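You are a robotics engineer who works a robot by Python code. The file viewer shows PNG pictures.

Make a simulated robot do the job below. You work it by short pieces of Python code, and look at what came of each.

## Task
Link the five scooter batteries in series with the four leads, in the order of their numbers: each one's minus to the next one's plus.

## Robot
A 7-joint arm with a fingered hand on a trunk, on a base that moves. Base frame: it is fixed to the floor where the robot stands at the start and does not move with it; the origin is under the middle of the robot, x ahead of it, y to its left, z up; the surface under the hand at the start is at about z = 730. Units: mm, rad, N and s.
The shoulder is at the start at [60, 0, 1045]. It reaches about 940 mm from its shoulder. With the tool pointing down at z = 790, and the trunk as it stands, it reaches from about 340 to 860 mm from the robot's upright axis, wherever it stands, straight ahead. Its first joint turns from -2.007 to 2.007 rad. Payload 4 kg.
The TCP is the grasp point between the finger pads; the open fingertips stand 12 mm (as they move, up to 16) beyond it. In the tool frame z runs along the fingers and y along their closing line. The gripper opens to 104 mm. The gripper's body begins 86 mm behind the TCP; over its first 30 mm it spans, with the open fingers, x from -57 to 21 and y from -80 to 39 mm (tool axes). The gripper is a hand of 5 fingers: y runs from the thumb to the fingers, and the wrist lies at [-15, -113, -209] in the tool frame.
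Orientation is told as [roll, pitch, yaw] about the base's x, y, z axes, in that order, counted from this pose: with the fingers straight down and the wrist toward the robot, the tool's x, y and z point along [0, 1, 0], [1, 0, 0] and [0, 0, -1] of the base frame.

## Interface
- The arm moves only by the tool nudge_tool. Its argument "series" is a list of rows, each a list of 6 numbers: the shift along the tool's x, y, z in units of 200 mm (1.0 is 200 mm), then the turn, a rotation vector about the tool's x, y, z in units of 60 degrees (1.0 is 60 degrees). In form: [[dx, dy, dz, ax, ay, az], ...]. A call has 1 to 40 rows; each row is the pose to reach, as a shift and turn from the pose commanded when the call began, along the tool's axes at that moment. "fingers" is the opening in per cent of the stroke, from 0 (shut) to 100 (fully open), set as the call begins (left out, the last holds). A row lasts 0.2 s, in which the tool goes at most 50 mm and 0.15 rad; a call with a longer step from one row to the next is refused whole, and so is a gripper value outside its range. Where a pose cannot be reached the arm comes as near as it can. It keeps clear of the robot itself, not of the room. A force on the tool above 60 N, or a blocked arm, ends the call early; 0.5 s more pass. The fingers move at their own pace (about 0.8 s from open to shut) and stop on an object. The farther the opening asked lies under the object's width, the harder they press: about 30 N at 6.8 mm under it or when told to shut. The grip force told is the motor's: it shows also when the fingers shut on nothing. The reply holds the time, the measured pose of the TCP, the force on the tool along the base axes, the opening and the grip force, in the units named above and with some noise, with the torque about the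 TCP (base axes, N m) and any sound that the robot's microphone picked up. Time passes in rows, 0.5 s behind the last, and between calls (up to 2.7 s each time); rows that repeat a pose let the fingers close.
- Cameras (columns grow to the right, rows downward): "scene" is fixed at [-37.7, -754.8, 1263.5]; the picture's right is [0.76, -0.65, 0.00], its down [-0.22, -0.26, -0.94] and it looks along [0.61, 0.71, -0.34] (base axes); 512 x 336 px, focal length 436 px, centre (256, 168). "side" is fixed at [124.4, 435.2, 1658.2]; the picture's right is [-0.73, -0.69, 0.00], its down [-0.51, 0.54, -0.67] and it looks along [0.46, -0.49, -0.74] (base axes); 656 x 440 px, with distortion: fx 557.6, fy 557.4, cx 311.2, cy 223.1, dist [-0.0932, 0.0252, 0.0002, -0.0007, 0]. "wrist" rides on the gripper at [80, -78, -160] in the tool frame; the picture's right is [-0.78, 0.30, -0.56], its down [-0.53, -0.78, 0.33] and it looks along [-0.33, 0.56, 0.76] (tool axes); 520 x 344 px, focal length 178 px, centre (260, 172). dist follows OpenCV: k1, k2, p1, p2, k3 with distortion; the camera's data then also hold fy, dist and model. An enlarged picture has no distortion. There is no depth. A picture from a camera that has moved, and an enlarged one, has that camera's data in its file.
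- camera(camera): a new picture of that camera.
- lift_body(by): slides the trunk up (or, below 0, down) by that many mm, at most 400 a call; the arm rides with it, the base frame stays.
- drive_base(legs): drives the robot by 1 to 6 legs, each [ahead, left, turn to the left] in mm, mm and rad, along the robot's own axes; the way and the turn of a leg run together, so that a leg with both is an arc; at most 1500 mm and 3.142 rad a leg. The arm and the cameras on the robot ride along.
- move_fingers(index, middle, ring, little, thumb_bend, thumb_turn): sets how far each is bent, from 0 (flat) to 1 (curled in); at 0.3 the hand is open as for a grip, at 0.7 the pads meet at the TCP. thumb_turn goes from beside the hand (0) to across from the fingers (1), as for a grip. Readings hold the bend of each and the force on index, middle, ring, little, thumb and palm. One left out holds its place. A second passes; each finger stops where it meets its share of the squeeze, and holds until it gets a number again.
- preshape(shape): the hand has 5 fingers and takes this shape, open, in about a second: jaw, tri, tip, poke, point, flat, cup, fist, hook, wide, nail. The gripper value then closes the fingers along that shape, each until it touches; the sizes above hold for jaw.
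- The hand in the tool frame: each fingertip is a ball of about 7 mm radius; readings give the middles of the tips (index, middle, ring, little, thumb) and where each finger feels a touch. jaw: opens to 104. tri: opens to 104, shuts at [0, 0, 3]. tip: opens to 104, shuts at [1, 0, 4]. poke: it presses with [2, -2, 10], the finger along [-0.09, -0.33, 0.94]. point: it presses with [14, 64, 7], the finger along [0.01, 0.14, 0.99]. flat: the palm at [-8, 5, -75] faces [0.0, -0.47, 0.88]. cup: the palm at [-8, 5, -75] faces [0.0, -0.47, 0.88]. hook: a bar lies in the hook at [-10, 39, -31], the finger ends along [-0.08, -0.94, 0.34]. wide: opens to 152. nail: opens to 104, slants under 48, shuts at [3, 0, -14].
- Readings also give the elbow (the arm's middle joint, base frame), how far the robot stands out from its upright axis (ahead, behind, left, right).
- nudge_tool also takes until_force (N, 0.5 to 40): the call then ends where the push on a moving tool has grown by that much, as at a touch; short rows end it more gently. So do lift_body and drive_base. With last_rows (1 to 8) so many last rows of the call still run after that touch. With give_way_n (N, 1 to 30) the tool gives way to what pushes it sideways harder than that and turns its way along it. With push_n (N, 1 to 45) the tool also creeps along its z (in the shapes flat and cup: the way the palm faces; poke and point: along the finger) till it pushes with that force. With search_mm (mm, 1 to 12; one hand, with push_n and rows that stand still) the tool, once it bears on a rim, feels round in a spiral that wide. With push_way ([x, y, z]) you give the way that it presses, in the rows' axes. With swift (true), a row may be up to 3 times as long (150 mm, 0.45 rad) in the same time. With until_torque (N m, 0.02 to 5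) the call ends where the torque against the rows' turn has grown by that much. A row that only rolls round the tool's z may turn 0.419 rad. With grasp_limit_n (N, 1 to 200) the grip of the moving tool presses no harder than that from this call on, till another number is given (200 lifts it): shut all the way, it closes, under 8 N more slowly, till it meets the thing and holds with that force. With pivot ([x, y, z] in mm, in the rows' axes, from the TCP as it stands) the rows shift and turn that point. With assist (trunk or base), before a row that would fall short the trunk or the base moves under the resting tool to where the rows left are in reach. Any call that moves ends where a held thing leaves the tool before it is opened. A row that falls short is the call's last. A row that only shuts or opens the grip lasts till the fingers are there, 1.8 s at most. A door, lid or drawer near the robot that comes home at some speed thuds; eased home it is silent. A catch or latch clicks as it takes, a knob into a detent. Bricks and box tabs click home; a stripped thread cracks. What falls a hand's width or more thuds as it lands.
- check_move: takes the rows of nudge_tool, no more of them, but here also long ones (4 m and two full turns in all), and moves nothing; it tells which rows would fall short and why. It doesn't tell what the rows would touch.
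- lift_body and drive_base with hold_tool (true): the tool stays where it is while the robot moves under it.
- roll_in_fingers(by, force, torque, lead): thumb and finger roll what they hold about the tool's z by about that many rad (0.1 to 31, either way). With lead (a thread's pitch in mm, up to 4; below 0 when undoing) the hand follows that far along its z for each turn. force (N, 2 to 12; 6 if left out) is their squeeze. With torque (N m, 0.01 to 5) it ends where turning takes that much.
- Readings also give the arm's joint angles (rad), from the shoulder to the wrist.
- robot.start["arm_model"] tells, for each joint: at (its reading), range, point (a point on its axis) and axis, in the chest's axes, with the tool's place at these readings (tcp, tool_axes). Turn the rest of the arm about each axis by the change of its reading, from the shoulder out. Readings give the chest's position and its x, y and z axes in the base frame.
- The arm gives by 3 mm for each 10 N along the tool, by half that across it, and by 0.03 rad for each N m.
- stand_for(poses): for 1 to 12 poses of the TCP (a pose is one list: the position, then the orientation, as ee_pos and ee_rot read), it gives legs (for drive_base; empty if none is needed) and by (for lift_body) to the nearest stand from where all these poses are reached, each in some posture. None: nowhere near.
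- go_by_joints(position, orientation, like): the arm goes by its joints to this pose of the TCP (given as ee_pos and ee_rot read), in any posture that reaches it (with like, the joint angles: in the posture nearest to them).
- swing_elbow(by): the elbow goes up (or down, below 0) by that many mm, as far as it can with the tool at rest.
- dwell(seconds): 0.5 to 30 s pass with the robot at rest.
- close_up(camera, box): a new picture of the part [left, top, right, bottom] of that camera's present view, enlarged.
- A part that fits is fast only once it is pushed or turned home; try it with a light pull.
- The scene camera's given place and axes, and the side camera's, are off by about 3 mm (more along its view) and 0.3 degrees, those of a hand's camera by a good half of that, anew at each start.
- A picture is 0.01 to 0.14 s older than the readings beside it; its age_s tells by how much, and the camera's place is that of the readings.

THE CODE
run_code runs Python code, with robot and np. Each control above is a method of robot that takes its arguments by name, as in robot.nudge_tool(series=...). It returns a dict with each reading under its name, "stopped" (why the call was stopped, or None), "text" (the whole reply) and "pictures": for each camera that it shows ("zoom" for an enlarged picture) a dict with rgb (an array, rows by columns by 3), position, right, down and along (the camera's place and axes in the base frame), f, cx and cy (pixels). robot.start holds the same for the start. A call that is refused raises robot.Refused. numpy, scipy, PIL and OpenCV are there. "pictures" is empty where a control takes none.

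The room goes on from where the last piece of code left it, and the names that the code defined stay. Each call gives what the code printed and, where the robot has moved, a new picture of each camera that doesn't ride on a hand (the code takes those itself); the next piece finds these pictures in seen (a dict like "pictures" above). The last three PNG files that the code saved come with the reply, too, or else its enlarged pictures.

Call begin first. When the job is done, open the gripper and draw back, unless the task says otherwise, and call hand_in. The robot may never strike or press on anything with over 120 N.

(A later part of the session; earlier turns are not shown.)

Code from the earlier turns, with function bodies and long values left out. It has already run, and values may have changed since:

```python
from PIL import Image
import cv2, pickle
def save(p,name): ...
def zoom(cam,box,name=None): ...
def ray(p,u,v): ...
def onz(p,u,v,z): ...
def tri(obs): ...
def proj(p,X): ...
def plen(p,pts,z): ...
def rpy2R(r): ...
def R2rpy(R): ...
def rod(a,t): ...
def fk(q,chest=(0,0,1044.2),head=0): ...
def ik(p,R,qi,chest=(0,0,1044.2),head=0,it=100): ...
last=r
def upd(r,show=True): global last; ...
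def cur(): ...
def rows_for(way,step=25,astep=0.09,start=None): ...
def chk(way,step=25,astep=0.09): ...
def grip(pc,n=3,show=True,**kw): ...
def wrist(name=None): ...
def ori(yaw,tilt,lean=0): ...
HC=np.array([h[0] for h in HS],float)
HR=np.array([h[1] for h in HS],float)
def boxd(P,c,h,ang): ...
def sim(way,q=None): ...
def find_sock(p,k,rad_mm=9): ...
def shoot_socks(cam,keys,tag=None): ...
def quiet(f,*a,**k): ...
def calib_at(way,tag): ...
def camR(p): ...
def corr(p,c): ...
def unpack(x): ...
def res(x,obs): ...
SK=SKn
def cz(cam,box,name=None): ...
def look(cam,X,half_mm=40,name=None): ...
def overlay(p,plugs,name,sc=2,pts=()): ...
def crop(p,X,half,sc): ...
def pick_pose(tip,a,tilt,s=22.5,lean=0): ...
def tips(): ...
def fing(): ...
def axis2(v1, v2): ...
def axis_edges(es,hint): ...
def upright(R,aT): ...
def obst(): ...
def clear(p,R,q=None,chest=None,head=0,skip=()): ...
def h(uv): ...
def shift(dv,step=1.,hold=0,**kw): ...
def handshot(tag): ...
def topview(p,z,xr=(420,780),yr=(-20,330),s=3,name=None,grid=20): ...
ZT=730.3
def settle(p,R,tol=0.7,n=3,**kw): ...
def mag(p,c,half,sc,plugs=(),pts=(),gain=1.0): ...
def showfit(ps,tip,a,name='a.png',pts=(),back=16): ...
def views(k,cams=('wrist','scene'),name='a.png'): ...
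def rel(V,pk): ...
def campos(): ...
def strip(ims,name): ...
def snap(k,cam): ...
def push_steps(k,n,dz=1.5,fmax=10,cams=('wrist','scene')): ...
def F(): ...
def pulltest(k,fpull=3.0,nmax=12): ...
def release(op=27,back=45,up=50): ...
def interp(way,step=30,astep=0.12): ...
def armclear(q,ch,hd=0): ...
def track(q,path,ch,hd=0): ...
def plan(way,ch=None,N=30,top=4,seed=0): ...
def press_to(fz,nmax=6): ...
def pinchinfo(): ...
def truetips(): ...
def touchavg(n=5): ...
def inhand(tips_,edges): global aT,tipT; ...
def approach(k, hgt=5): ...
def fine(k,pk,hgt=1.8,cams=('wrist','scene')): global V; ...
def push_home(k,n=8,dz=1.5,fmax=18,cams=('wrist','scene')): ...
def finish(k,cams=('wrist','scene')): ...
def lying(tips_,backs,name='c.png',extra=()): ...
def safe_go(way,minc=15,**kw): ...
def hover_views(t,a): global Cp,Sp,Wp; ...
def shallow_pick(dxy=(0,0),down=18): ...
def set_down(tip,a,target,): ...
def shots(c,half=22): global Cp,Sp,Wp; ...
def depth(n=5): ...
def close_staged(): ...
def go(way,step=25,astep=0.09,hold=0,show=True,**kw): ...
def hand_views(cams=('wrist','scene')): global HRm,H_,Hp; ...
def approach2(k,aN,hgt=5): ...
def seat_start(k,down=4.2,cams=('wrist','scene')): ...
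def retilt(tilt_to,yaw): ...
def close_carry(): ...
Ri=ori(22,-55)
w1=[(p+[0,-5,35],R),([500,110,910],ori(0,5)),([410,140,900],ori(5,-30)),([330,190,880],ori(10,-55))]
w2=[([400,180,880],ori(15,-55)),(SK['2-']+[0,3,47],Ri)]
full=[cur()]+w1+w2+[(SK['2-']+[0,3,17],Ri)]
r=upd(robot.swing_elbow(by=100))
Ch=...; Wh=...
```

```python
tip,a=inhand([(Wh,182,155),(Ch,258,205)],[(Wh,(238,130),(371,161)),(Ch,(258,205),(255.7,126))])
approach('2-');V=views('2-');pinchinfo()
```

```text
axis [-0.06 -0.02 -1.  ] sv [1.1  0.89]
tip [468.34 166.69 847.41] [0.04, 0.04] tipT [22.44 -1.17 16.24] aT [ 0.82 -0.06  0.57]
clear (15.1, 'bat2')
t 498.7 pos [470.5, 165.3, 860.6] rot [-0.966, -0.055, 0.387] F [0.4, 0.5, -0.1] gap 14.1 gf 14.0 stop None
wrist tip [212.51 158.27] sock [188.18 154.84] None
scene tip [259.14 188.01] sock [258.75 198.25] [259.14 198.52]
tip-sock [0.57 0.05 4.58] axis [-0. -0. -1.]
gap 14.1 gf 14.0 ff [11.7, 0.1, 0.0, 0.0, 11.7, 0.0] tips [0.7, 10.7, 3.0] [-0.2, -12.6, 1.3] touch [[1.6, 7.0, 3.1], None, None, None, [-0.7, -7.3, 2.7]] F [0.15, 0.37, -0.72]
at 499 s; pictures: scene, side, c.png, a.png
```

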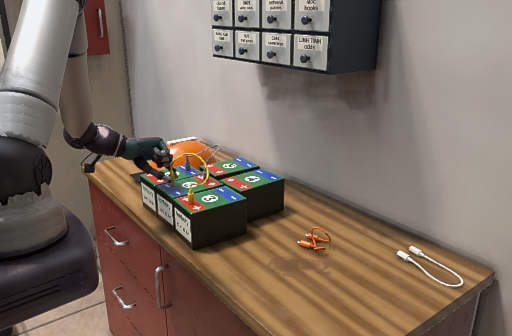

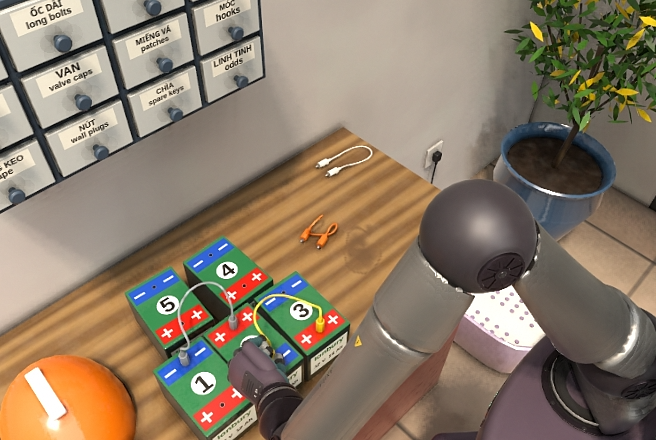

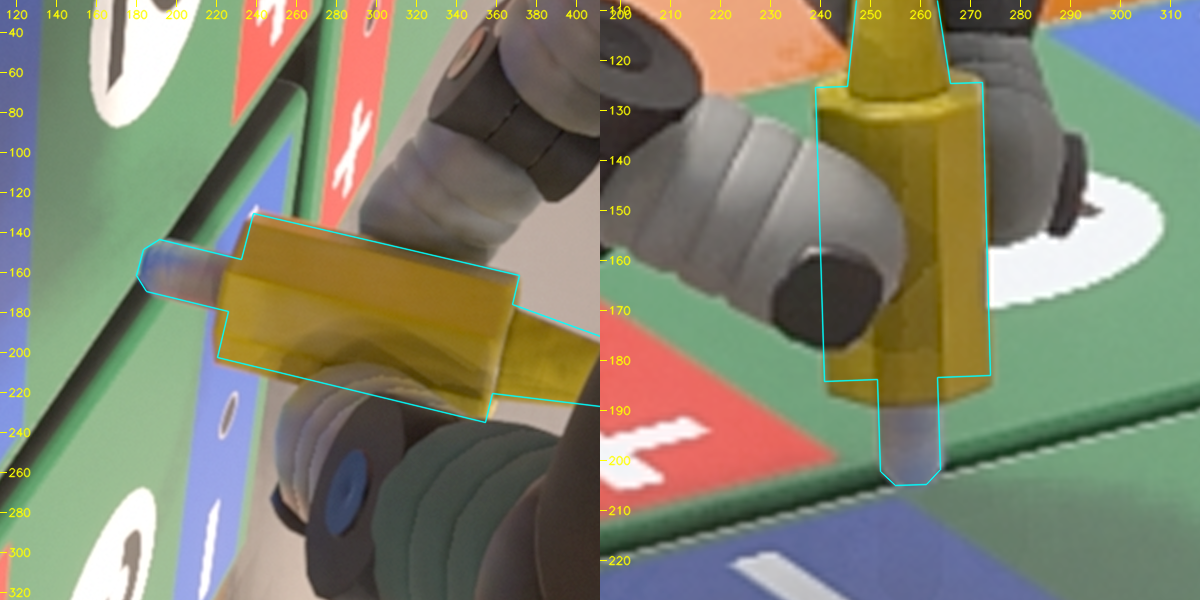

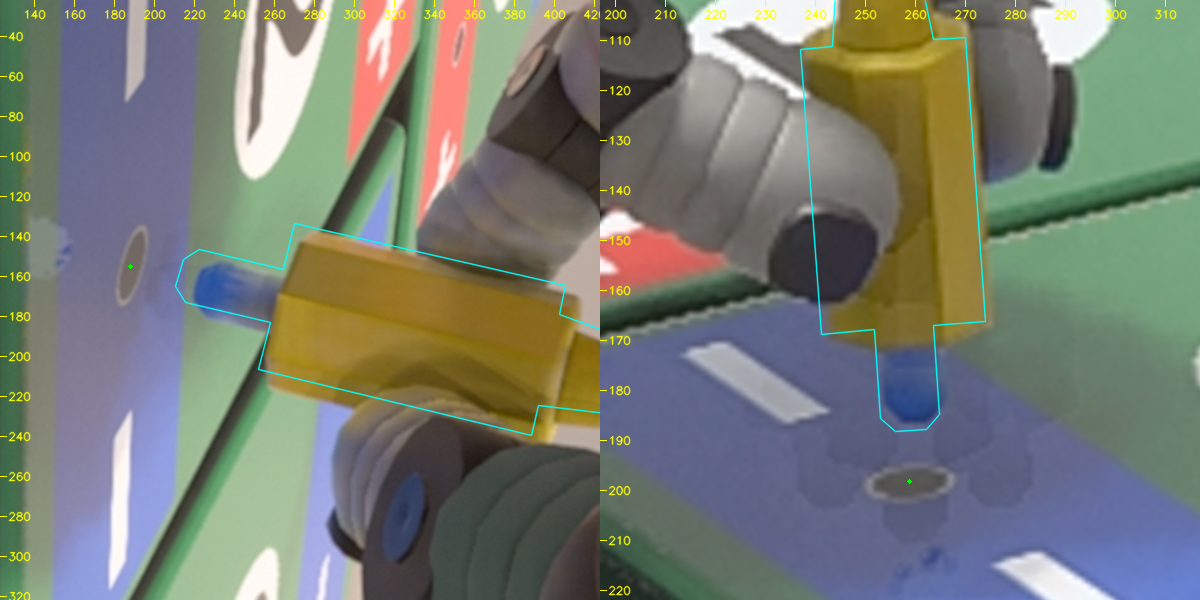

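```python
fine('2-',{'wrist':((220,164),(189,154.5)),'scene':((259.3,186.3),(259.1,198.5))})
```

```text
tip [470.82 164.04 834.24] [0.21, 0.21] sock [470.66 164.76 828.28] [0.11, 0.11] d [ 0.16 -0.72  5.96]
t 500.5 pos [469.7, 164.8, 856.0] rot [-0.966, -0.055, 0.387] F [0.4, -0.2, 0.0] gap 14.1 gf 13.8 stop None
wrist tip [186.71 156.63] sock [187.29 154.04] [184.05 153.13]
scene tip [258.82 198.73] sock [258.75 198.25] [259.5 198.7]
tip-sock [-0.23 -0.45 -0.02] axis [-0. -0. -1.]
at 501 s; pictures: scene, side, a.png
```

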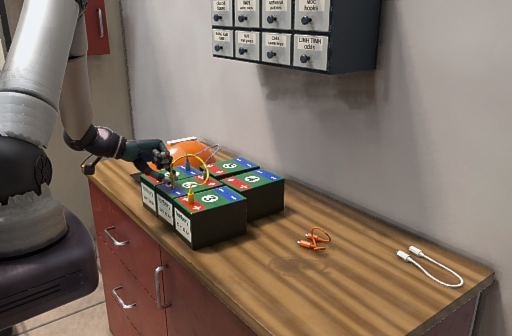

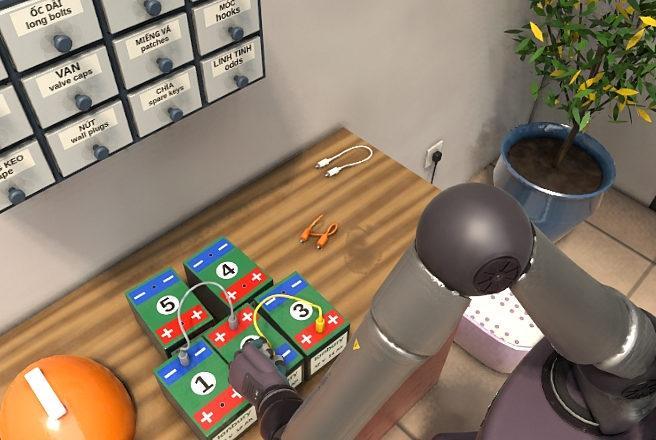

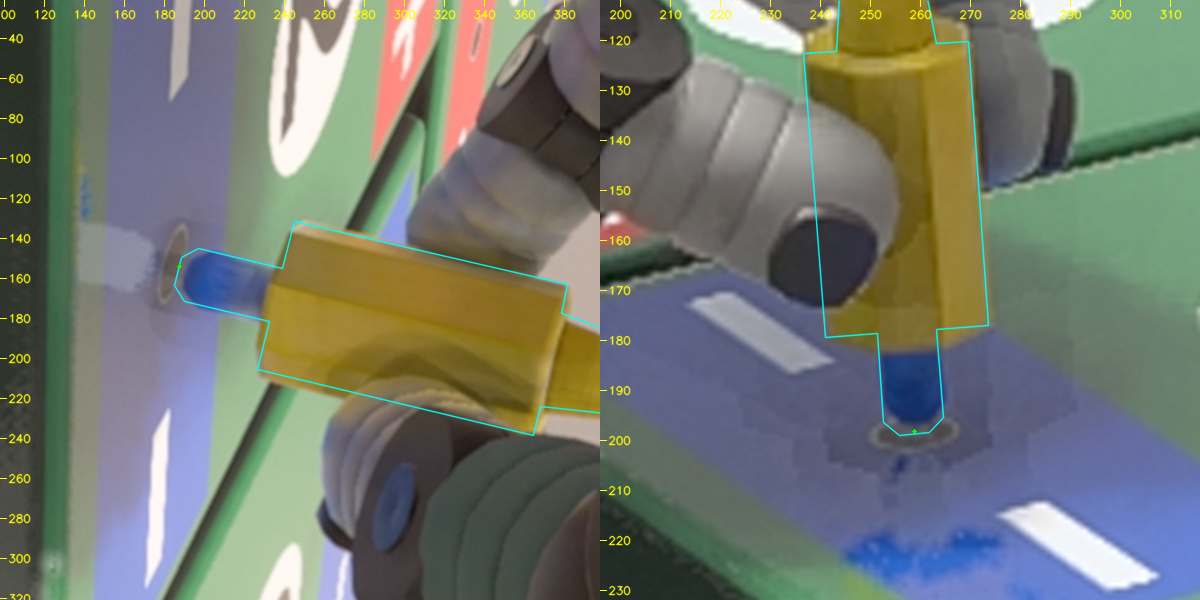

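```python
d=rel(V,{'wrist':((189.5,159),(184,153.1)),'scene':((258.8,197),(259,198.6))})
shift([-d[0],-d[1],0],hold=2,show=False)
seat_start('2-',down=3.2);Image.open('b.png').save('c.png')
ok=push_home('2-',n=8);print(ok)
```

```text
tip [470.15 164.16 829.04] [0.15, 0.15] sock [470.57 164.91 827.87] [0.22, 0.22] d [-0.43 -0.75  1.17]
mouth gap 14.1 gf 14.0 ff [11.4, 0.1, 0.1, 0.0, 11.8, 0.0] tips [0.7, 10.7, 3.0] [-0.5, -12.1, 1.3] touch [[1.2, 7.0, 3.3], None, None, None, [0.6, -8.0, 2.7]] F [-0.46, -0.17, 1.37]
14 gap 14.2 gf 14.3 ff [11.2, 0.0, 0.0, 0.1, 12.0, 0.0] tips [0.7, 10.7, 3.0] [0.5, -13.7, 2.2] touch [[0.0, 6.9, 2.1], None, None, None, [-0.2, -8.0, 2.5]] F [-0.75, -0.33, 2.06]
30 gap 12.2 gf 29.9 ff [25.5, 0.1, 0.0, 0.0, 26.5, 0.1] tips [0.7, 10.7, 3.0] [-0.4, -12.4, 0.9] touch [[1.4, 6.5, 3.5], None, None, None, [-0.5, -8.6, 1.8]] F [-0.85, -0.32, 2.47]
push gap 12.1 gf 29.8 ff [25.6, 0.0, 0.1, 0.0, 26.6, 0.1] tips [0.7, 10.7, 3.0] [-0.4, -12.4, 0.9] touch [[1.8, 7.1, 2.5], None, None, None, [0.7, -7.9, 2.8]] F [-0.35, -0.41, 3.93]
0 [470.6, 167.8, 851.0] F [0.22, 0.0, 5.53] gap 11.7 30.2 None
1 [468.9, 167.9, 851.8] F [-0.63, -0.57, 6.59] gap 11.7 30.0 None
2 [469.0, 167.5, 849.4] F [-0.8, -0.14, 8.27] gap 11.7 30.5 None
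3 [471.1, 167.9, 848.0] F [-0.39, 0.11, 10.6] gap 11.7 30.2 None
4 [470.9, 168.0, 848.1] F [-1.3, -0.76, 11.48] gap 11.7 29.5 None
5 [470.3, 167.0, 845.1] F [-1.25, -0.37, 11.54] gap 11.7 30.0 None
['heard: snap']
6 [470.9, 168.5, 844.4] F [-1.14, -1.15, 10.99] gap 11.7 30.2 None
True
at 515 s; pictures: scene, side, c.png, b.png
```

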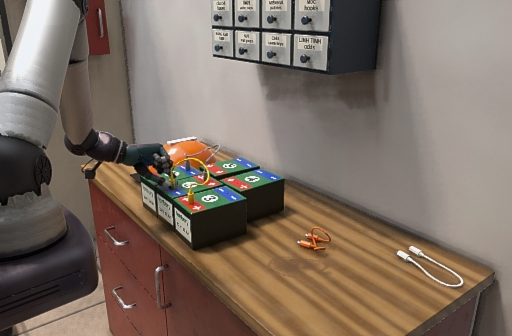

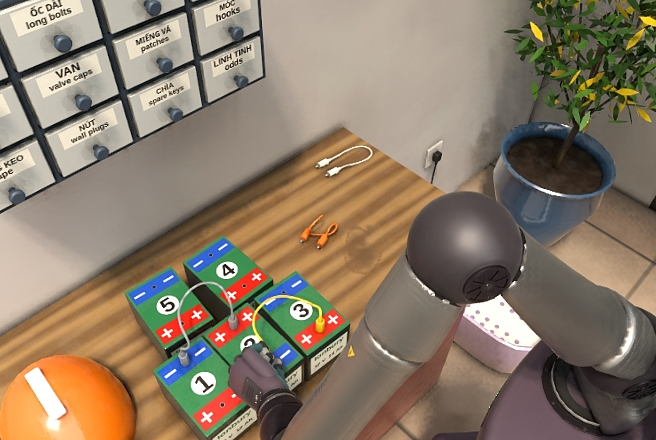

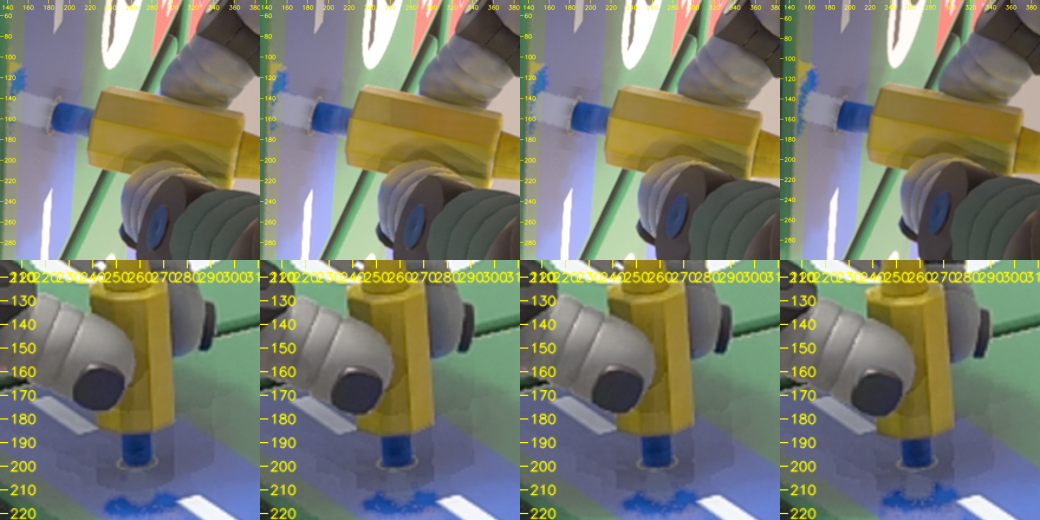

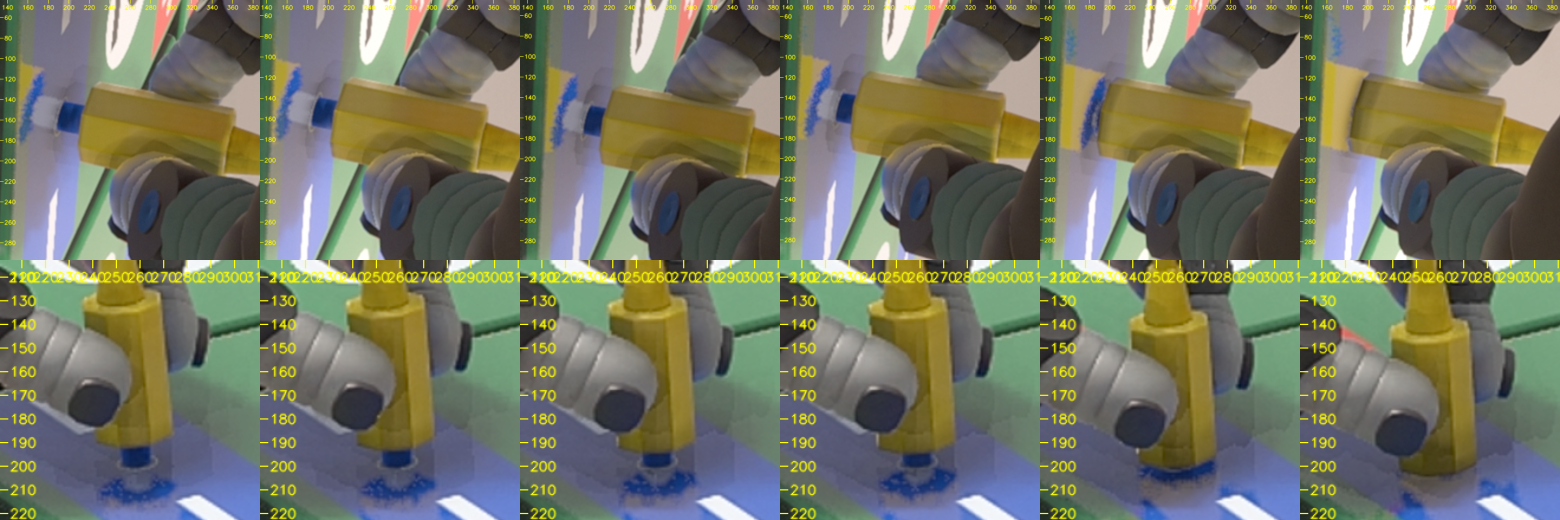

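```python
finish('2-')
release(27,40,70);PLUGGED=['1-','2+','3+','2-']
way=[([450,160,1010],ori(10,-25)),([560,-130,980],ori(0,0)),([640,-190,850],ori(10,15))]
o=plan([cur()]+way,N=0)
safe_go(way,step=20,hold=2);print(last['joint angles'])
Wo=look('wrist',[665,-145,745],45,'b.png');So=look('side',[665,-145,745],45);Co=look('scene',[665,-145,745],45)
SA=look('side',[560,150,870],130);CA=look('scene',[560,150,870],90);
Image.fromarray(np.hstack([SA['rgb'],cv2.resize(CA['rgb'],(676,444))])).save('c.png')
```

```text
[-1.68, -2.29, 15.42]
pull log [np.float64(14.6), np.float64(8.6), np.float64(2.8), np.float64(-2.4)] [469.5, 167.5, 846.2]
rest [-2.91 -2.09 -1.94]
t 530.2 pos [457.0, 196.9, 940.1] rot [-0.962, -0.056, 0.385] F [0.5, 0.2, 0.1] gap 27.0 gf 0.1 stop None
current posture True 23 / 23 margin 0.44 clear 203 jump 0.21 [ 0.81  0.91  0.63  1.51  0.2   0.43 -0.75]
0 margin 0.44 clear 203 jump 0.21 [-0.88  0.64  0.23  1.79 -1.43  1.3   1.25] [ 0.81  0.91  0.63  1.51  0.2   0.43 -0.75]
sim: clear (82.0, 'plug2-') err 0.0001 q [ 0.81  0.91  0.62  1.51  0.21  0.43 -0.76]
t 538.0 pos [642.0, -188.0, 848.4] rot [0.263, 0.001, 0.173] F [-0.1, 0.3, 0.4] gap 27.0 gf 0.0 stop None
[0.82, 0.913, 0.644, 1.511, 0.169, 0.422, -0.723]
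at 538 s; pictures: scene, side, a.png, b.png, c.png
```

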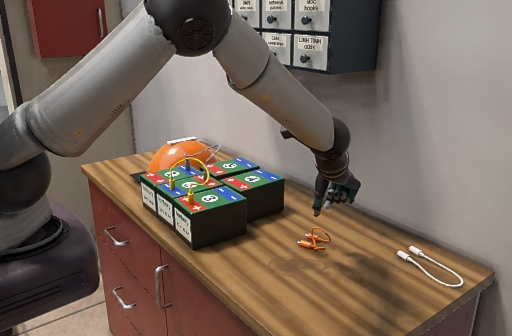

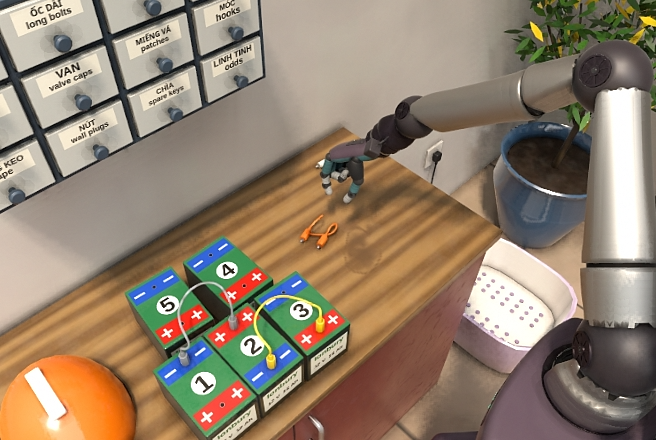

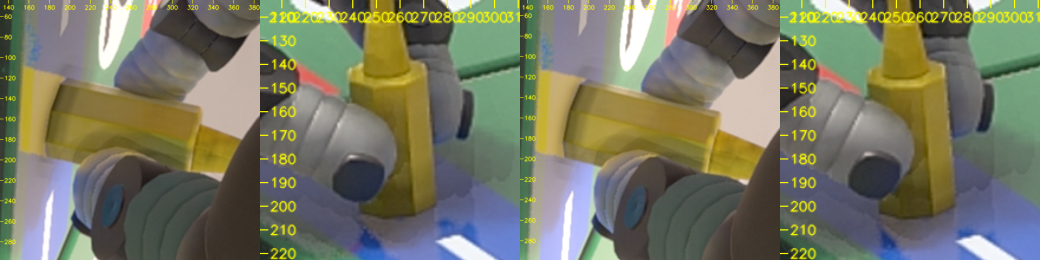

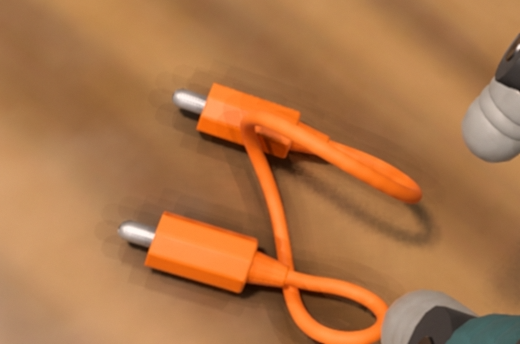

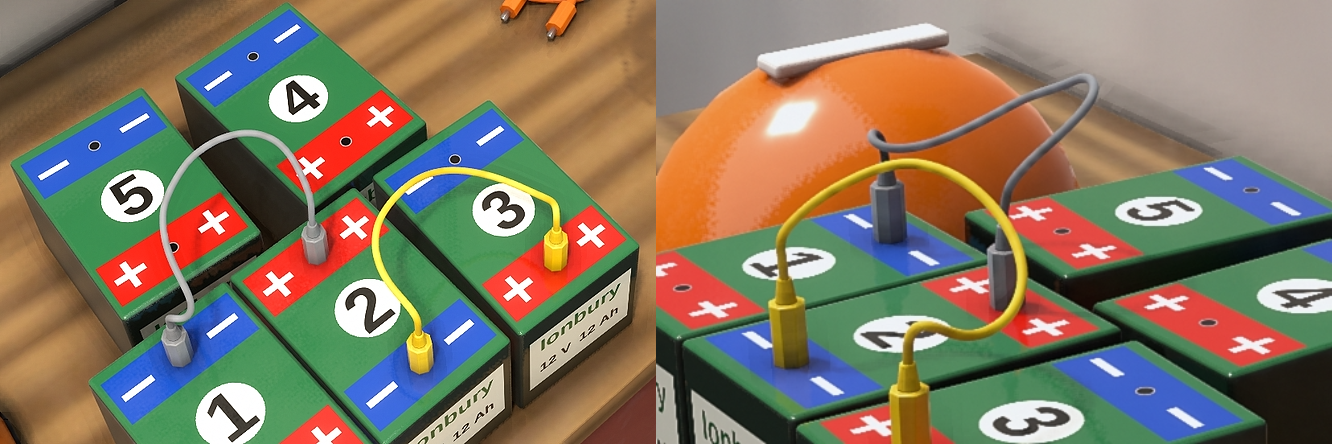

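```python
def dens(pl,n=200):
    pl=np.array(pl,float);s=np.r_[0,np.cumsum(np.linalg.norm(np.diff(pl,axis=0),axis=1))];t=np.linspace(0,s[-1],n)
    return np.stack([np.interp(t,s,pl[:,0]),np.interp(t,s,pl[:,1])],1)
def curve3d(p1,pl1,p2,pl2,n=80):
    A=[ray(p1,*u) for u in dens(pl1,n)];B=[ray(p2,*u) for u in dens(pl2,n)]
    D1=np.array([a[1] for a in A]);D2=np.array([b[1] for b in B]);w=B[0][0]-A[0][0]
    N=np.cross(D1[:,None],D2[None]);C=np.abs(N@w)/np.linalg.norm(N,axis=-1)
    acc=np.full((n,n),1e9);acc[0,0]=0
    for i in range(n):
        for j in range(n):
            if i or j: acc[i,j]=C[i,j]+min(acc[i-1,j] if i else 1e9,acc[i,j-1] if j else 1e9,acc[i-1,j-1] if i and j else 1e9)
    i=j=n-1;P=[]
    while i or j:
        M=np.stack([D1[i],-D2[j]],1);t=np.linalg.lstsq(M,w,rcond=None)[0];P.append(A[0][0]+D1[i]*t[0])
        c=[(acc[i-1,j-1] if i and j else 1e9,i-1,j-1),(acc[i-1,j] if i else 1e9,i-1,j),(acc[i,j-1] if j else 1e9,i,j-1)];_,i,j=min(c)
    return np.array(P[::-1])
cc=lambda pl:[((u-656)*512/676,v*336/444) for u,v in pl]
ARCH={}
ARCH['gray']=curve3d(SA,[(176,322),(186,318),(190,305),(182,285),(170,255),(164,215),(170,180),(188,155),(215,138),(245,133),(280,142),(302,168),(310,200),(312,225)],CA,cc([(884,160),(876,135),(900,145),(940,138),(980,122),(1020,100),(1060,85),(1088,77),(1095,88),(1080,115),(1050,145),(1020,170),(1005,200),(1004,215)]))
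ARCH['yellow']=curve3d(SA,[(419,325),(410,305),(392,283),(378,255),(378,225),(392,197),(420,178),(455,171),(490,178),(525,192),(550,202),(555,225)],CA,cc([(784,262),(785,225),(810,200),(850,175),(900,163),(950,168),(990,195),(1015,240),(1020,290),(1000,325),(965,337),(930,328),(912,330),(908,355)]))
for k in ARCH: print(k,ARCH[k][::9].round(0).tolist())
HX=np.vstack([HC,[[0,13,5],[0,-13,4],[1,18,-5],[0,-18,-8],[4,27,-26],[0,-29,-35],[-10,18,-37],[-28,19,-42],[-44,16,-50],[-10,30,-65],[-28,30,-68],[-15,25,-90],[-15,0,-110]]]);HXR=np.r_[HR,7.5,8,8,8,9,10,9,9,9,11,11,18,25]
def archclear(p,R):
    P=p+HX@R.T;return {k:round(float((np.linalg.norm(P[:,None]-A[None],axis=-1)-HXR[:,None]).min()-2)) for k,A in ARCH.items()}
def sight(p,R,X,cam):
    o=robot.start['pictures'][cam]['position'];d=(o-X)/np.linalg.norm(o-X);P=p+HX@R.T-X;t=np.clip(P@d,0,None)
    return round(float((np.linalg.norm(P-t[:,None]*d,axis=1)-HXR).min()))
tT=np.array([21.5,-1,16.]);PL0=list(PLUGGED)
for k,extra,rng_ in (('4+',[],range(100,201,12)),('3-',['4+'],range(100,201,12)),('4-',['4+','3-'],list(range(-45,31,15))+list(range(130,201,15))),('5+',['4+','3-'],range(-75,31,15))):
    PLUGGED=PL0+extra;print(k)
    for psi in rng_:
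        R=ori(psi,-55);p=SK[k]-R@tT;X=SK[k]+[0,0,3];ph=p+[0,0,3]
        wv=-(R@[80,-78,-160])[:2];sv=(SK[k]-robot.start['pictures']['scene']['position'])[:2];dv=(SK[k]-robot.start['pictures']['side']['position'])[:2]
        an=lambda a,b: round(np.degrees(np.arccos(abs(a@b)/np.linalg.norm(a)/np.linalg.norm(b))))
        print('  ',psi,clear(p-[0,0,10],R),archclear(p-[0,0,5],R),'scene',sight(ph,R,X,'scene'),an(wv,sv),'side',sight(ph,R,X,'side'),an(wv,dv))
PLUGGED=PL0
```

```text
gray [[572.0, 254.0, 869.0], [574.0, 245.0, 877.0], [595.0, 238.0, 878.0], [612.0, 230.0, 884.0], [626.0, 217.0, 894.0], [634.0, 197.0, 904.0], [628.0, 175.0, 913.0], [613.0, 156.0, 909.0], [592.0, 148.0, 900.0], [577.0, 152.0, 889.0], [570.0, 157.0, 871.0]]
yellow [[469.0, 164.0, 873.0], [481.0, 164.0, 892.0], [500.0, 161.0, 900.0], [517.0, 148.0, 906.0], [525.0, 126.0, 907.0], [527.0, 105.0, 898.0], [529.0, 90.0, 884.0], [517.0, 70.0, 874.0], [498.0, 58.0, 868.0], [472.0, 54.0, 874.0], [461.0, 60.0, 867.0]]
4+
   100 (12.9, 'bat4') {'gray': 17, 'yellow': 0} scene 15 18 side -8 69
   112 (12.9, 'bat4') {'gray': 23, 'yellow': -1} scene 0 6 side -7 81
   124 (12.9, 'bat4') {'gray': 30, 'yellow': 7} scene 11 6 side -6 87
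   136 (13.0, 'bat4') {'gray': 38, 'yellow': 19} scene 18 18 side -5 75
   148 (13.0, 'bat4') {'gray': 46, 'yellow': 34} scene 19 30 side -4 63
   160 (12.9, 'bat4') {'gray': 53, 'yellow': 40} scene 18 42 side -5 51
   172 (12.9, 'bat4') {'gray': 59, 'yellow': 46} scene 15 54 side -3 39
   184 (12.9, 'bat4') {'gray': 65, 'yellow': 53} scene 12 66 side 0 27
   196 (12.9, 'bat4') {'gray': 70, 'yellow': 60} scene 10 78 side 3 15
3-
   100 (4.2, 'plug3+') {'gray': 73, 'yellow': -10} scene 14 20 side -8 75
   112 (2.2, 'plug3+') {'gray': 81, 'yellow': -7} scene 2 8 side -6 87
   124 (10.6, 'plug3+') {'gray': 88, 'yellow': -5} scene 12 4 side -7 81
   136 (12.9, 'bat3') {'gray': 91, 'yellow': 3} scene 18 16 side -3 69
   148 (12.9, 'bat3') {'gray': 93, 'yellow': 12} scene 19 28 side -5 57
   160 (12.9, 'bat3') {'gray': 96, 'yellow': 21} scene 18 40 side -5 45
   172 (12.9, 'bat3') {'gray': 99, 'yellow': 27} scene 14 52 side -2 33
   184 (12.9, 'bat3') {'gray': 97, 'yellow': 32} scene 11 64 side 1 21
   196 (12.9, 'bat3') {'gray': 95, 'yellow': 35} scene 10 76 side 4 9
4-
   -45 (13.0, 'bat4') {'gray': 80, 'yellow': 173} scene 17 21 side -2 81
   -30 (13.0, 'bat4') {'gray': 53, 'yellow': 167} scene 16 36 side -1 66
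   -15 (12.9, 'bat4') {'gray': 27, 'yellow': 143} scene 14 51 side -1 51
   0 (12.9, 'bat4') {'gray': 4, 'yellow': 105} scene 13 66 side -5 36
   15 (-10.1, 'plug1-') {'gray': -20, 'yellow': 64} scene 11 81 side -9 21
   30 (12.9, 'bat4') {'gray': -13, 'yellow': 34} scene 11 84 side -30 6
   130 (12.7, 'plug4+') {'gray': 78, 'yellow': 105} scene 18 16 side -4 86
   145 (12.9, 'bat4') {'gray': 84, 'yellow': 118} scene 19 31 side -3 71
   160 (12.9, 'bat4') {'gray': 92, 'yellow': 136} scene 18 46 side -3 56
   175 (12.9, 'bat4') {'gray': 101, 'yellow': 144} scene 14 61 side -2 41
   190 (-11.7, 'wall') {'gray': 109, 'yellow': 151} scene 11 76 side 1 26
5+
   -75 (12.9, 'bat5') {'gray': 15, 'yellow': 136} scene 13 16 side 2 62
   -60 (12.9, 'bat5') {'gray': 16, 'yellow': 140} scene 15 1 side -1 77
   -45 (-2.9, 'helmet') {'gray': 17, 'yellow': 137} scene 17 14 side -4 88
   -30 (-9.3, 'helmet') {'gray': 17, 'yellow': 134} scene 17 29 side -4 73
   -15 (6.2, 'helmet') {'gray': 13, 'yellow': 132} scene 15 44 side -2 58
   0 (6.0, 'plug1-') {'gray': 5, 'yellow': 126} scene 14 59 side -6 43
   15 (-3.1, 'plug1-') {'gray': -6, 'yellow': 112} scene 12 74 side -10 28
   30 (-1.5, 'plug1-') {'gray': -11, 'yellow': 86} scene 11 89 side -10 13
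at 538 s; pictures: none, as the robot has not moved
```

```python
save(So,'a.png');save(Co,'b.png')
pg=np.array([641,-148,741.]);Rg=ori(17,25);st=np.array([725,143,838.]);Rs=ori(-5,35)
full=[(pg+[0,0,100],Rg),(pg,Rg),(pg+[0,0,150],Rg),([715,40,885],Rs),(st,Rs),([690,60,900],Rs),([630,-20,1000],ori(50,-10)),([620,-20,1095],ori(100,-45)),([630,20,1100],ori(135,-55)),([690,180,1090],ori(135,-55)),(SK['4+']+[0,0,50],ori(150,-55)),(SK['4+']+[0,0,17],ori(160,-55))]
print([ (clear(np.array(p,float),R)) for p,R in full])
for ch in ([11,-79,1045],[60,-150,1045],[60,-220,1100],[60,-100,1120]):
    print(ch);o=plan(full,ch=ch,N=12,top=2)
```

```text
[(115.6, 'table'), (15.6, 'table'), (151.8, 'cab'), (60.7, 'bat4'), (12.7, 'bat4'), (75.7, 'bat4'), (48.7, 'cab'), (103.6, 'cab'), (81.7, 'cab'), (23.4, 'cab'), (46.1, 'bat4'), (13.1, 'bat4')]
[11, -79, 1045]
current posture True 68 / 68 margin 0.11 clear 23 jump 0.13 [ 0.55  1.56  1.32  1.05 -0.32  1.4  -2.89]
4 margin 0.36 clear 23 jump 0.15 [ 1.07  1.43  1.34  1.42 -0.88  0.74 -0.11] [ 0.54  1.86  1.85  1.05 -0.87  1.57 -2.64]
12 margin 0.36 clear 23 jump 0.16 [ 1.07  1.44  1.36  1.42 -0.91  0.75 -0.09] [ 0.54  1.86  1.86  1.05 -0.88  1.57 -2.64]
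[60, -150, 1045]
current posture True 68 / 68 margin 0.13 clear 23 jump 0.15 [ 0.52  1.47  1.23  1.29 -0.2   1.15 -2.87]
5 margin 0.49 clear 23 jump 0.16 [ 1.06  1.24  1.2   1.7  -0.82  0.48  0.05] [ 0.55  1.87  1.76  1.29 -0.85  1.35 -2.51]
11 margin 0.47 clear 23 jump 0.15 [ 1.04  1.19  1.14  1.7  -0.7   0.44 -0.04] [ 0.56  1.84  1.73  1.29 -0.82  1.33 -2.53]
[60, -220, 1100]
current posture True 68 / 68 margin 0.14 clear 23 jump 0.14 [ 0.37  1.6   1.23  1.2  -0.28  1.05 -2.86]
5 margin 0.44 clear 23 jump 0.17 [ 0.86  1.26  1.04  1.73 -1.04  0.27  0.34] [ 0.4   1.93  1.71  1.2  -0.89  1.24 -2.56]
12 margin 0.44 clear 23 jump 0.17 [ 0.86  1.26  1.05  1.73 -1.07  0.27  0.35] [ 0.4   1.93  1.72  1.2  -0.89  1.24 -2.56]
[60, -100, 1120]
current posture True 68 / 68 margin 0.11 clear 23 jump 0.12 [ 0.62  1.7   1.31  1.23 -0.45  1.23 -2.9 ]
4 margin 0.53 clear 23 jump 0.17 [ 0.3   0.97 -0.12  1.6  -1.75 -0.8   1.49] [ 0.12  1.22  0.19  1.23 -2.33 -1.36 -0.46]
5 margin 0.32 clear 23 jump 0.14 [ 1.11  1.44  1.15  1.6  -0.87  0.49 -0.13] [ 0.64  1.96  1.69  1.23 -0.89  1.4  -2.68]
at 538 s; pictures: a.png, b.png
```

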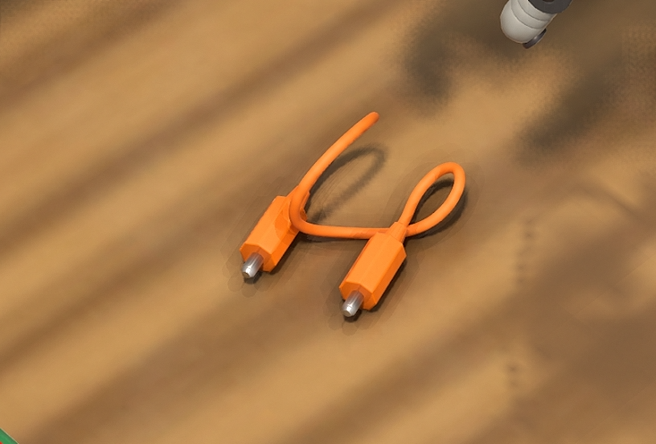

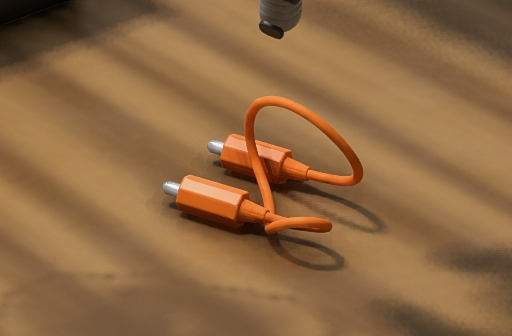

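```python
to,ao=lying([(Wo,119,230),(So,348,314),(Co,164,186)],[(Wo,289,274),(So,401,226),(Co,267,215)])
r=upd(robot.drive_base(legs=[[35,-70,0]],hold_tool=True));print(r['robot x, y, heading'],r['joint angles'])
pg,Rg,yaw=pick_pose([to[0],to[1],ZT+7],ao,20,s=20);print(pg,yaw,clear(pg,Rg))
safe_go([(pg+[0,0,70],Rg),(pg+[0,0,17],Rg)],step=10,astep=0.06,hold=2,fingers=21.0)
hover_views(to,ao)
```

```text
tip [ 634.31 -123.56  737.72] [0.79, 0.65, 0.64] back [ 648.44 -166.55  738.36] [0.7, 0.55, 0.41] len 45.3 yaw 18.2 mid [ 641.33 -144.93  738.04]
t 540.4 pos [640.6, -188.5, 849.1] rot [0.261, 0.001, 0.173] F [0.3, 0.1, -0.9] gap 27.0 gf 0.2 stop None
[45.6, -149.6, 0.003] [0.777, 0.812, 0.67, 1.733, 0.202, 0.253, -0.661]
[ 641.71 -144.47  741.83] 18.20512491802168 (16.6, 'table')
sim: clear (33.6, 'table') err 0.0 q [ 0.76  1.12  0.73  1.64  0.14  0.22 -0.82]
t 543.9 pos [641.7, -144.7, 759.1] rot [0.343, 0.003, 0.315] F [1.4, -0.3, 0.1] gap 24.1 gf 0.0 stop None
tips mid - plug mid [-0.85  1.81 16.85] in tool y -0.29470830802049697 along 1.7400682407650006
at 544 s; pictures: scene, side, c.png, a.png
```

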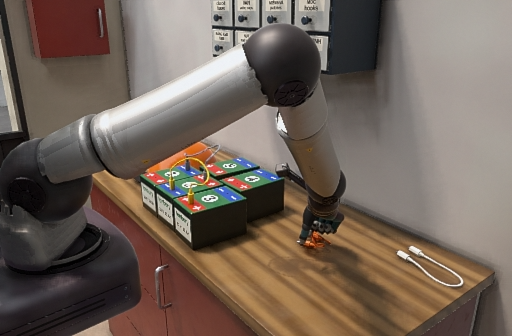

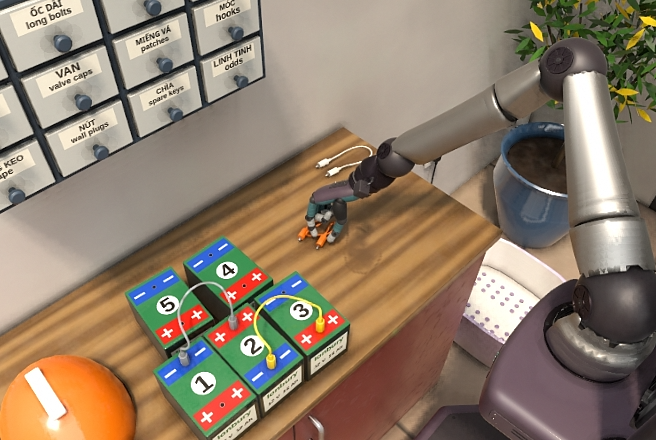

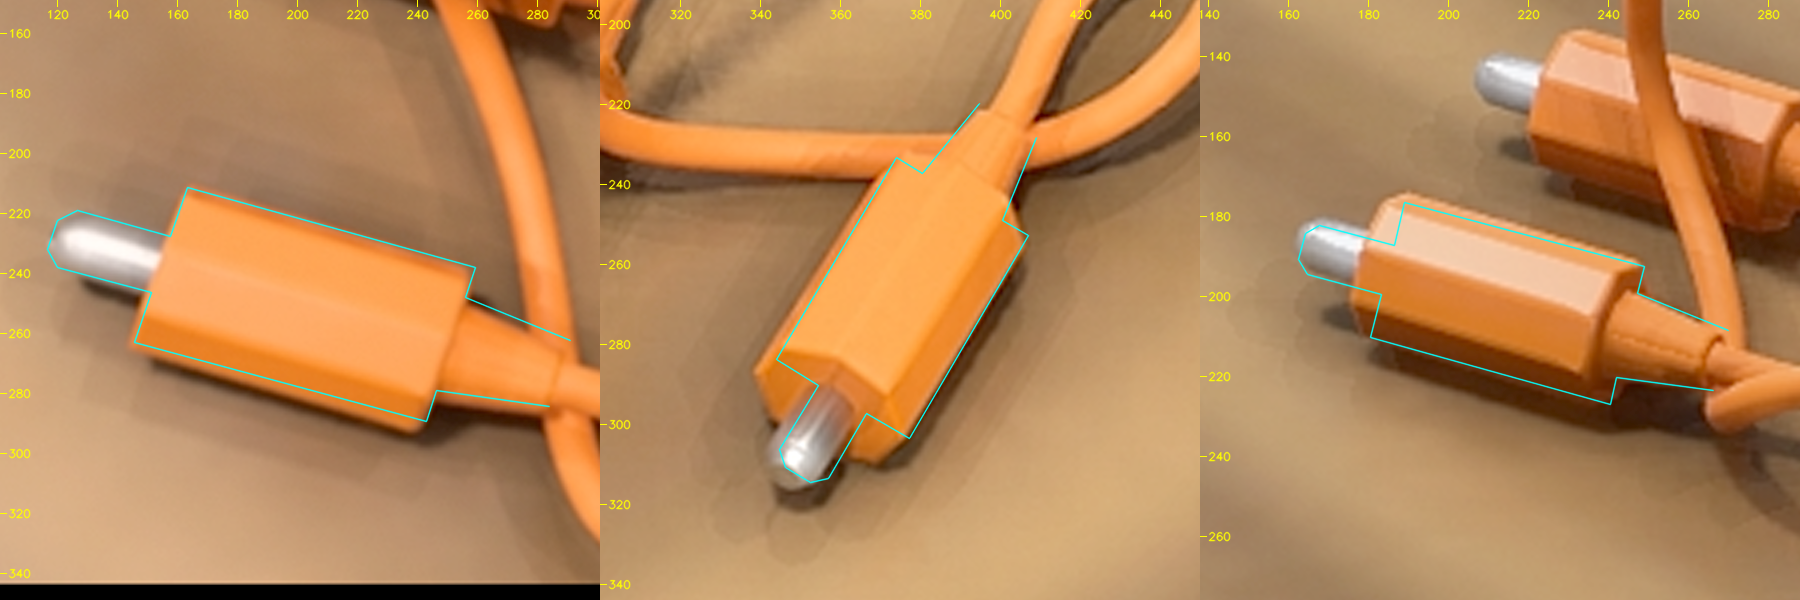

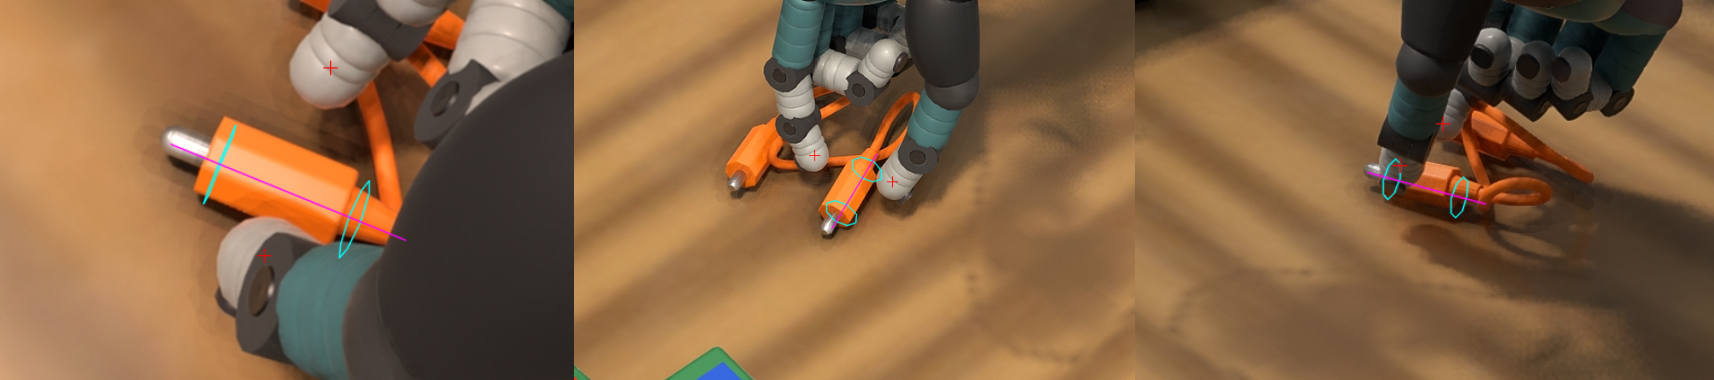

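```python
shallow_pick((-0.5,1.0),down=20)
p,R=cur();look('scene',p,50,'a.png')
safe_go([(p+[0,0,120],R)],step=5,hold=1);pinchinfo();look('scene',p+[0,0,60],100,'b.png')
safe_go([([620,-150,1020],ori(10,10))],step=5,hold=2);upd(robot.dwell(seconds=3),False);pinchinfo();look('scene',p+[0,0,130],170,'c.png');
```

```text
t 547.2 pos [641.9, -143.5, 743.0] rot [0.343, 0.005, 0.315] F [-0.3, 0.8, 0.4] gap 20.5 gf 0.1 stop stopped in row 11: the force on the tool changed by as much as was asked; the commanded pose now lies on the row's line, as far along as the tool got
press [ 0.63 -0.17  4.51] [642.2, -143.4, 743.0] [0.0, 0.0, 0.1, 0.1, 5.0, 0.0] [None, None, None, None, [-5.1, -20.7, 12.1]]
gap 5.7 gf 14.4 ff [14.7, 0.0, 0.0, 0.0, 17.4, 0.1] tips [1.4, 10.8, 4.0] [1.4, -11.9, 2.9] touch [[1.2, 8.1, 4.8], None, None, None, [0.3, -8.0, 4.7]] F [-0.73, -0.54, 4.86]
gap 4.5 gf 6.4 ff [7.5, 0.0, 0.1, 0.0, 7.5, 0.0] tips [0.6, 11.2, 5.0] [0.1, -12.5, 4.5] touch [[0.7, 6.6, 5.0], None, None, None, [0.4, -6.4, 5.4]] F [0.09, 0.34, -0.39]
Traceback (most recent call last):
  File "code106", line 2, in <module>
    shallow_pick((-0.5,1.0),down=20)
    ~~~~~~~~~~~~^^^^^^^^^^^^^^^^^^^^
  File "code72", line 6, in shallow_pick
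    assert last['finger_gap']>7 and last['finger forces'][0]>2
           ^^^^^^^^^^^^^^^^^^^^^^^^^^^^^^^^^^^^^^^^^^^^^^^^^^^
AssertionError
at 556 s; pictures: scene, side
```

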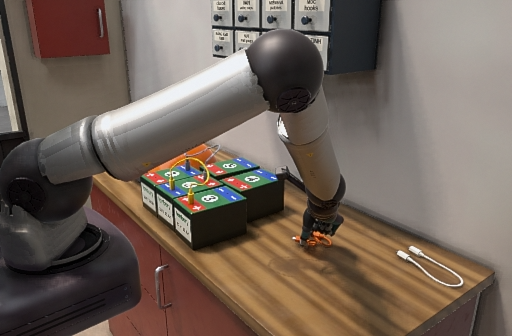

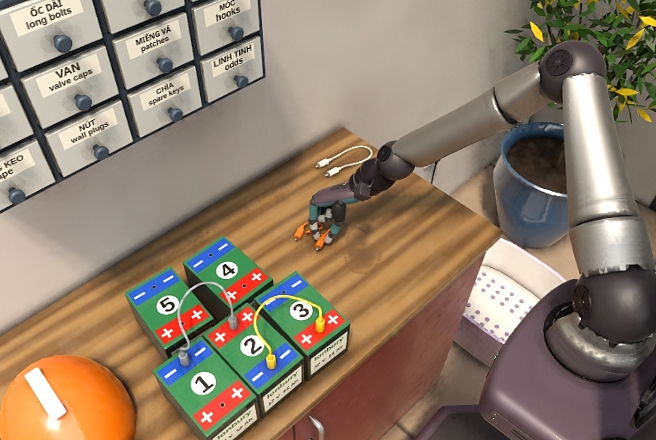

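```python
p,R=cur();shots(p,30);depth()
```

```text
touch [[1.0, 7.2, 5.2], [0.0, -6.6, 5.0]] u 3.88 gap 4.5 gf 6.7 F [-0.04, 0.27, -0.01]
at 559 s; pictures: scene, side, a.png, b.png, c.png
```

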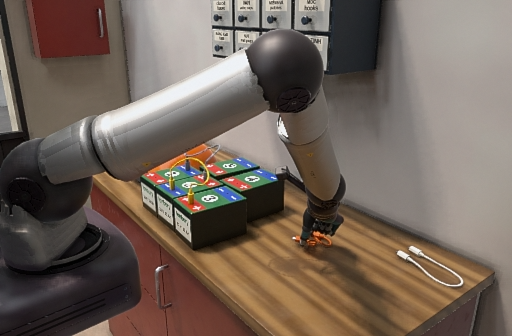

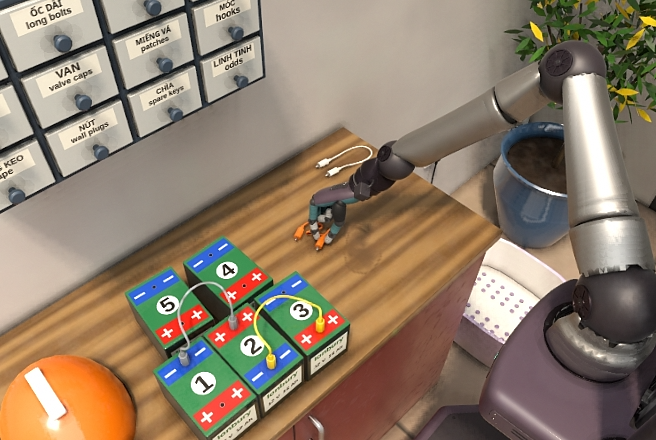

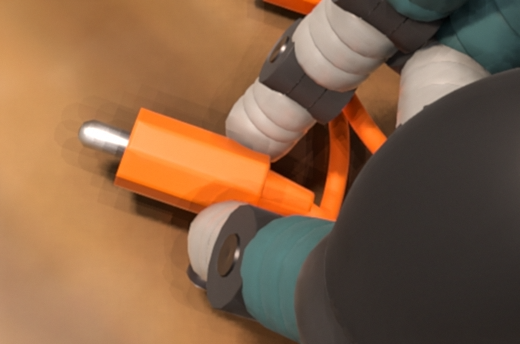

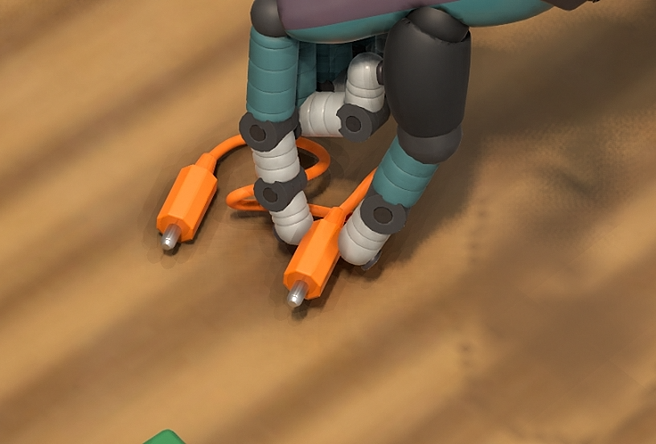

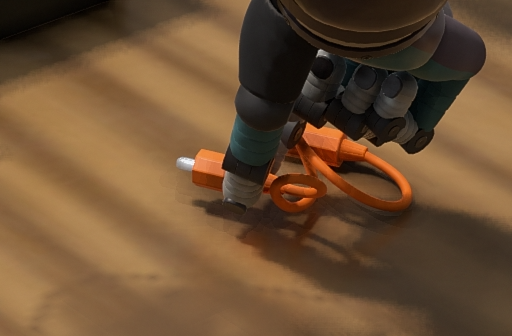

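```python
shift([0,0,-13],step=1.5,until_force=1.5);grip(21,n=4,show=False)
shift(ao*[1,1,0]*9+[0,0,2],step=2,hold=2,until_force=3)
p,R=cur();shots(p,30)
```

```text
t 561.2 pos [641.7, -142.8, 744.1] rot [0.349, -0.002, 0.316] F [-0.1, 0.4, 0.3] gap 4.5 gf 6.9 stop stopped in row 9: the force on the tool changed by as much as was asked; the commanded pose now lies on the row's line, as far along as the tool got
t 564.6 pos [638.8, -134.6, 746.7] rot [0.349, -0.002, 0.316] F [-0.1, -0.1, -0.4] gap 24.6 gf 0.1 stop None
at 565 s; pictures: scene, side, a.png, b.png, c.png
```

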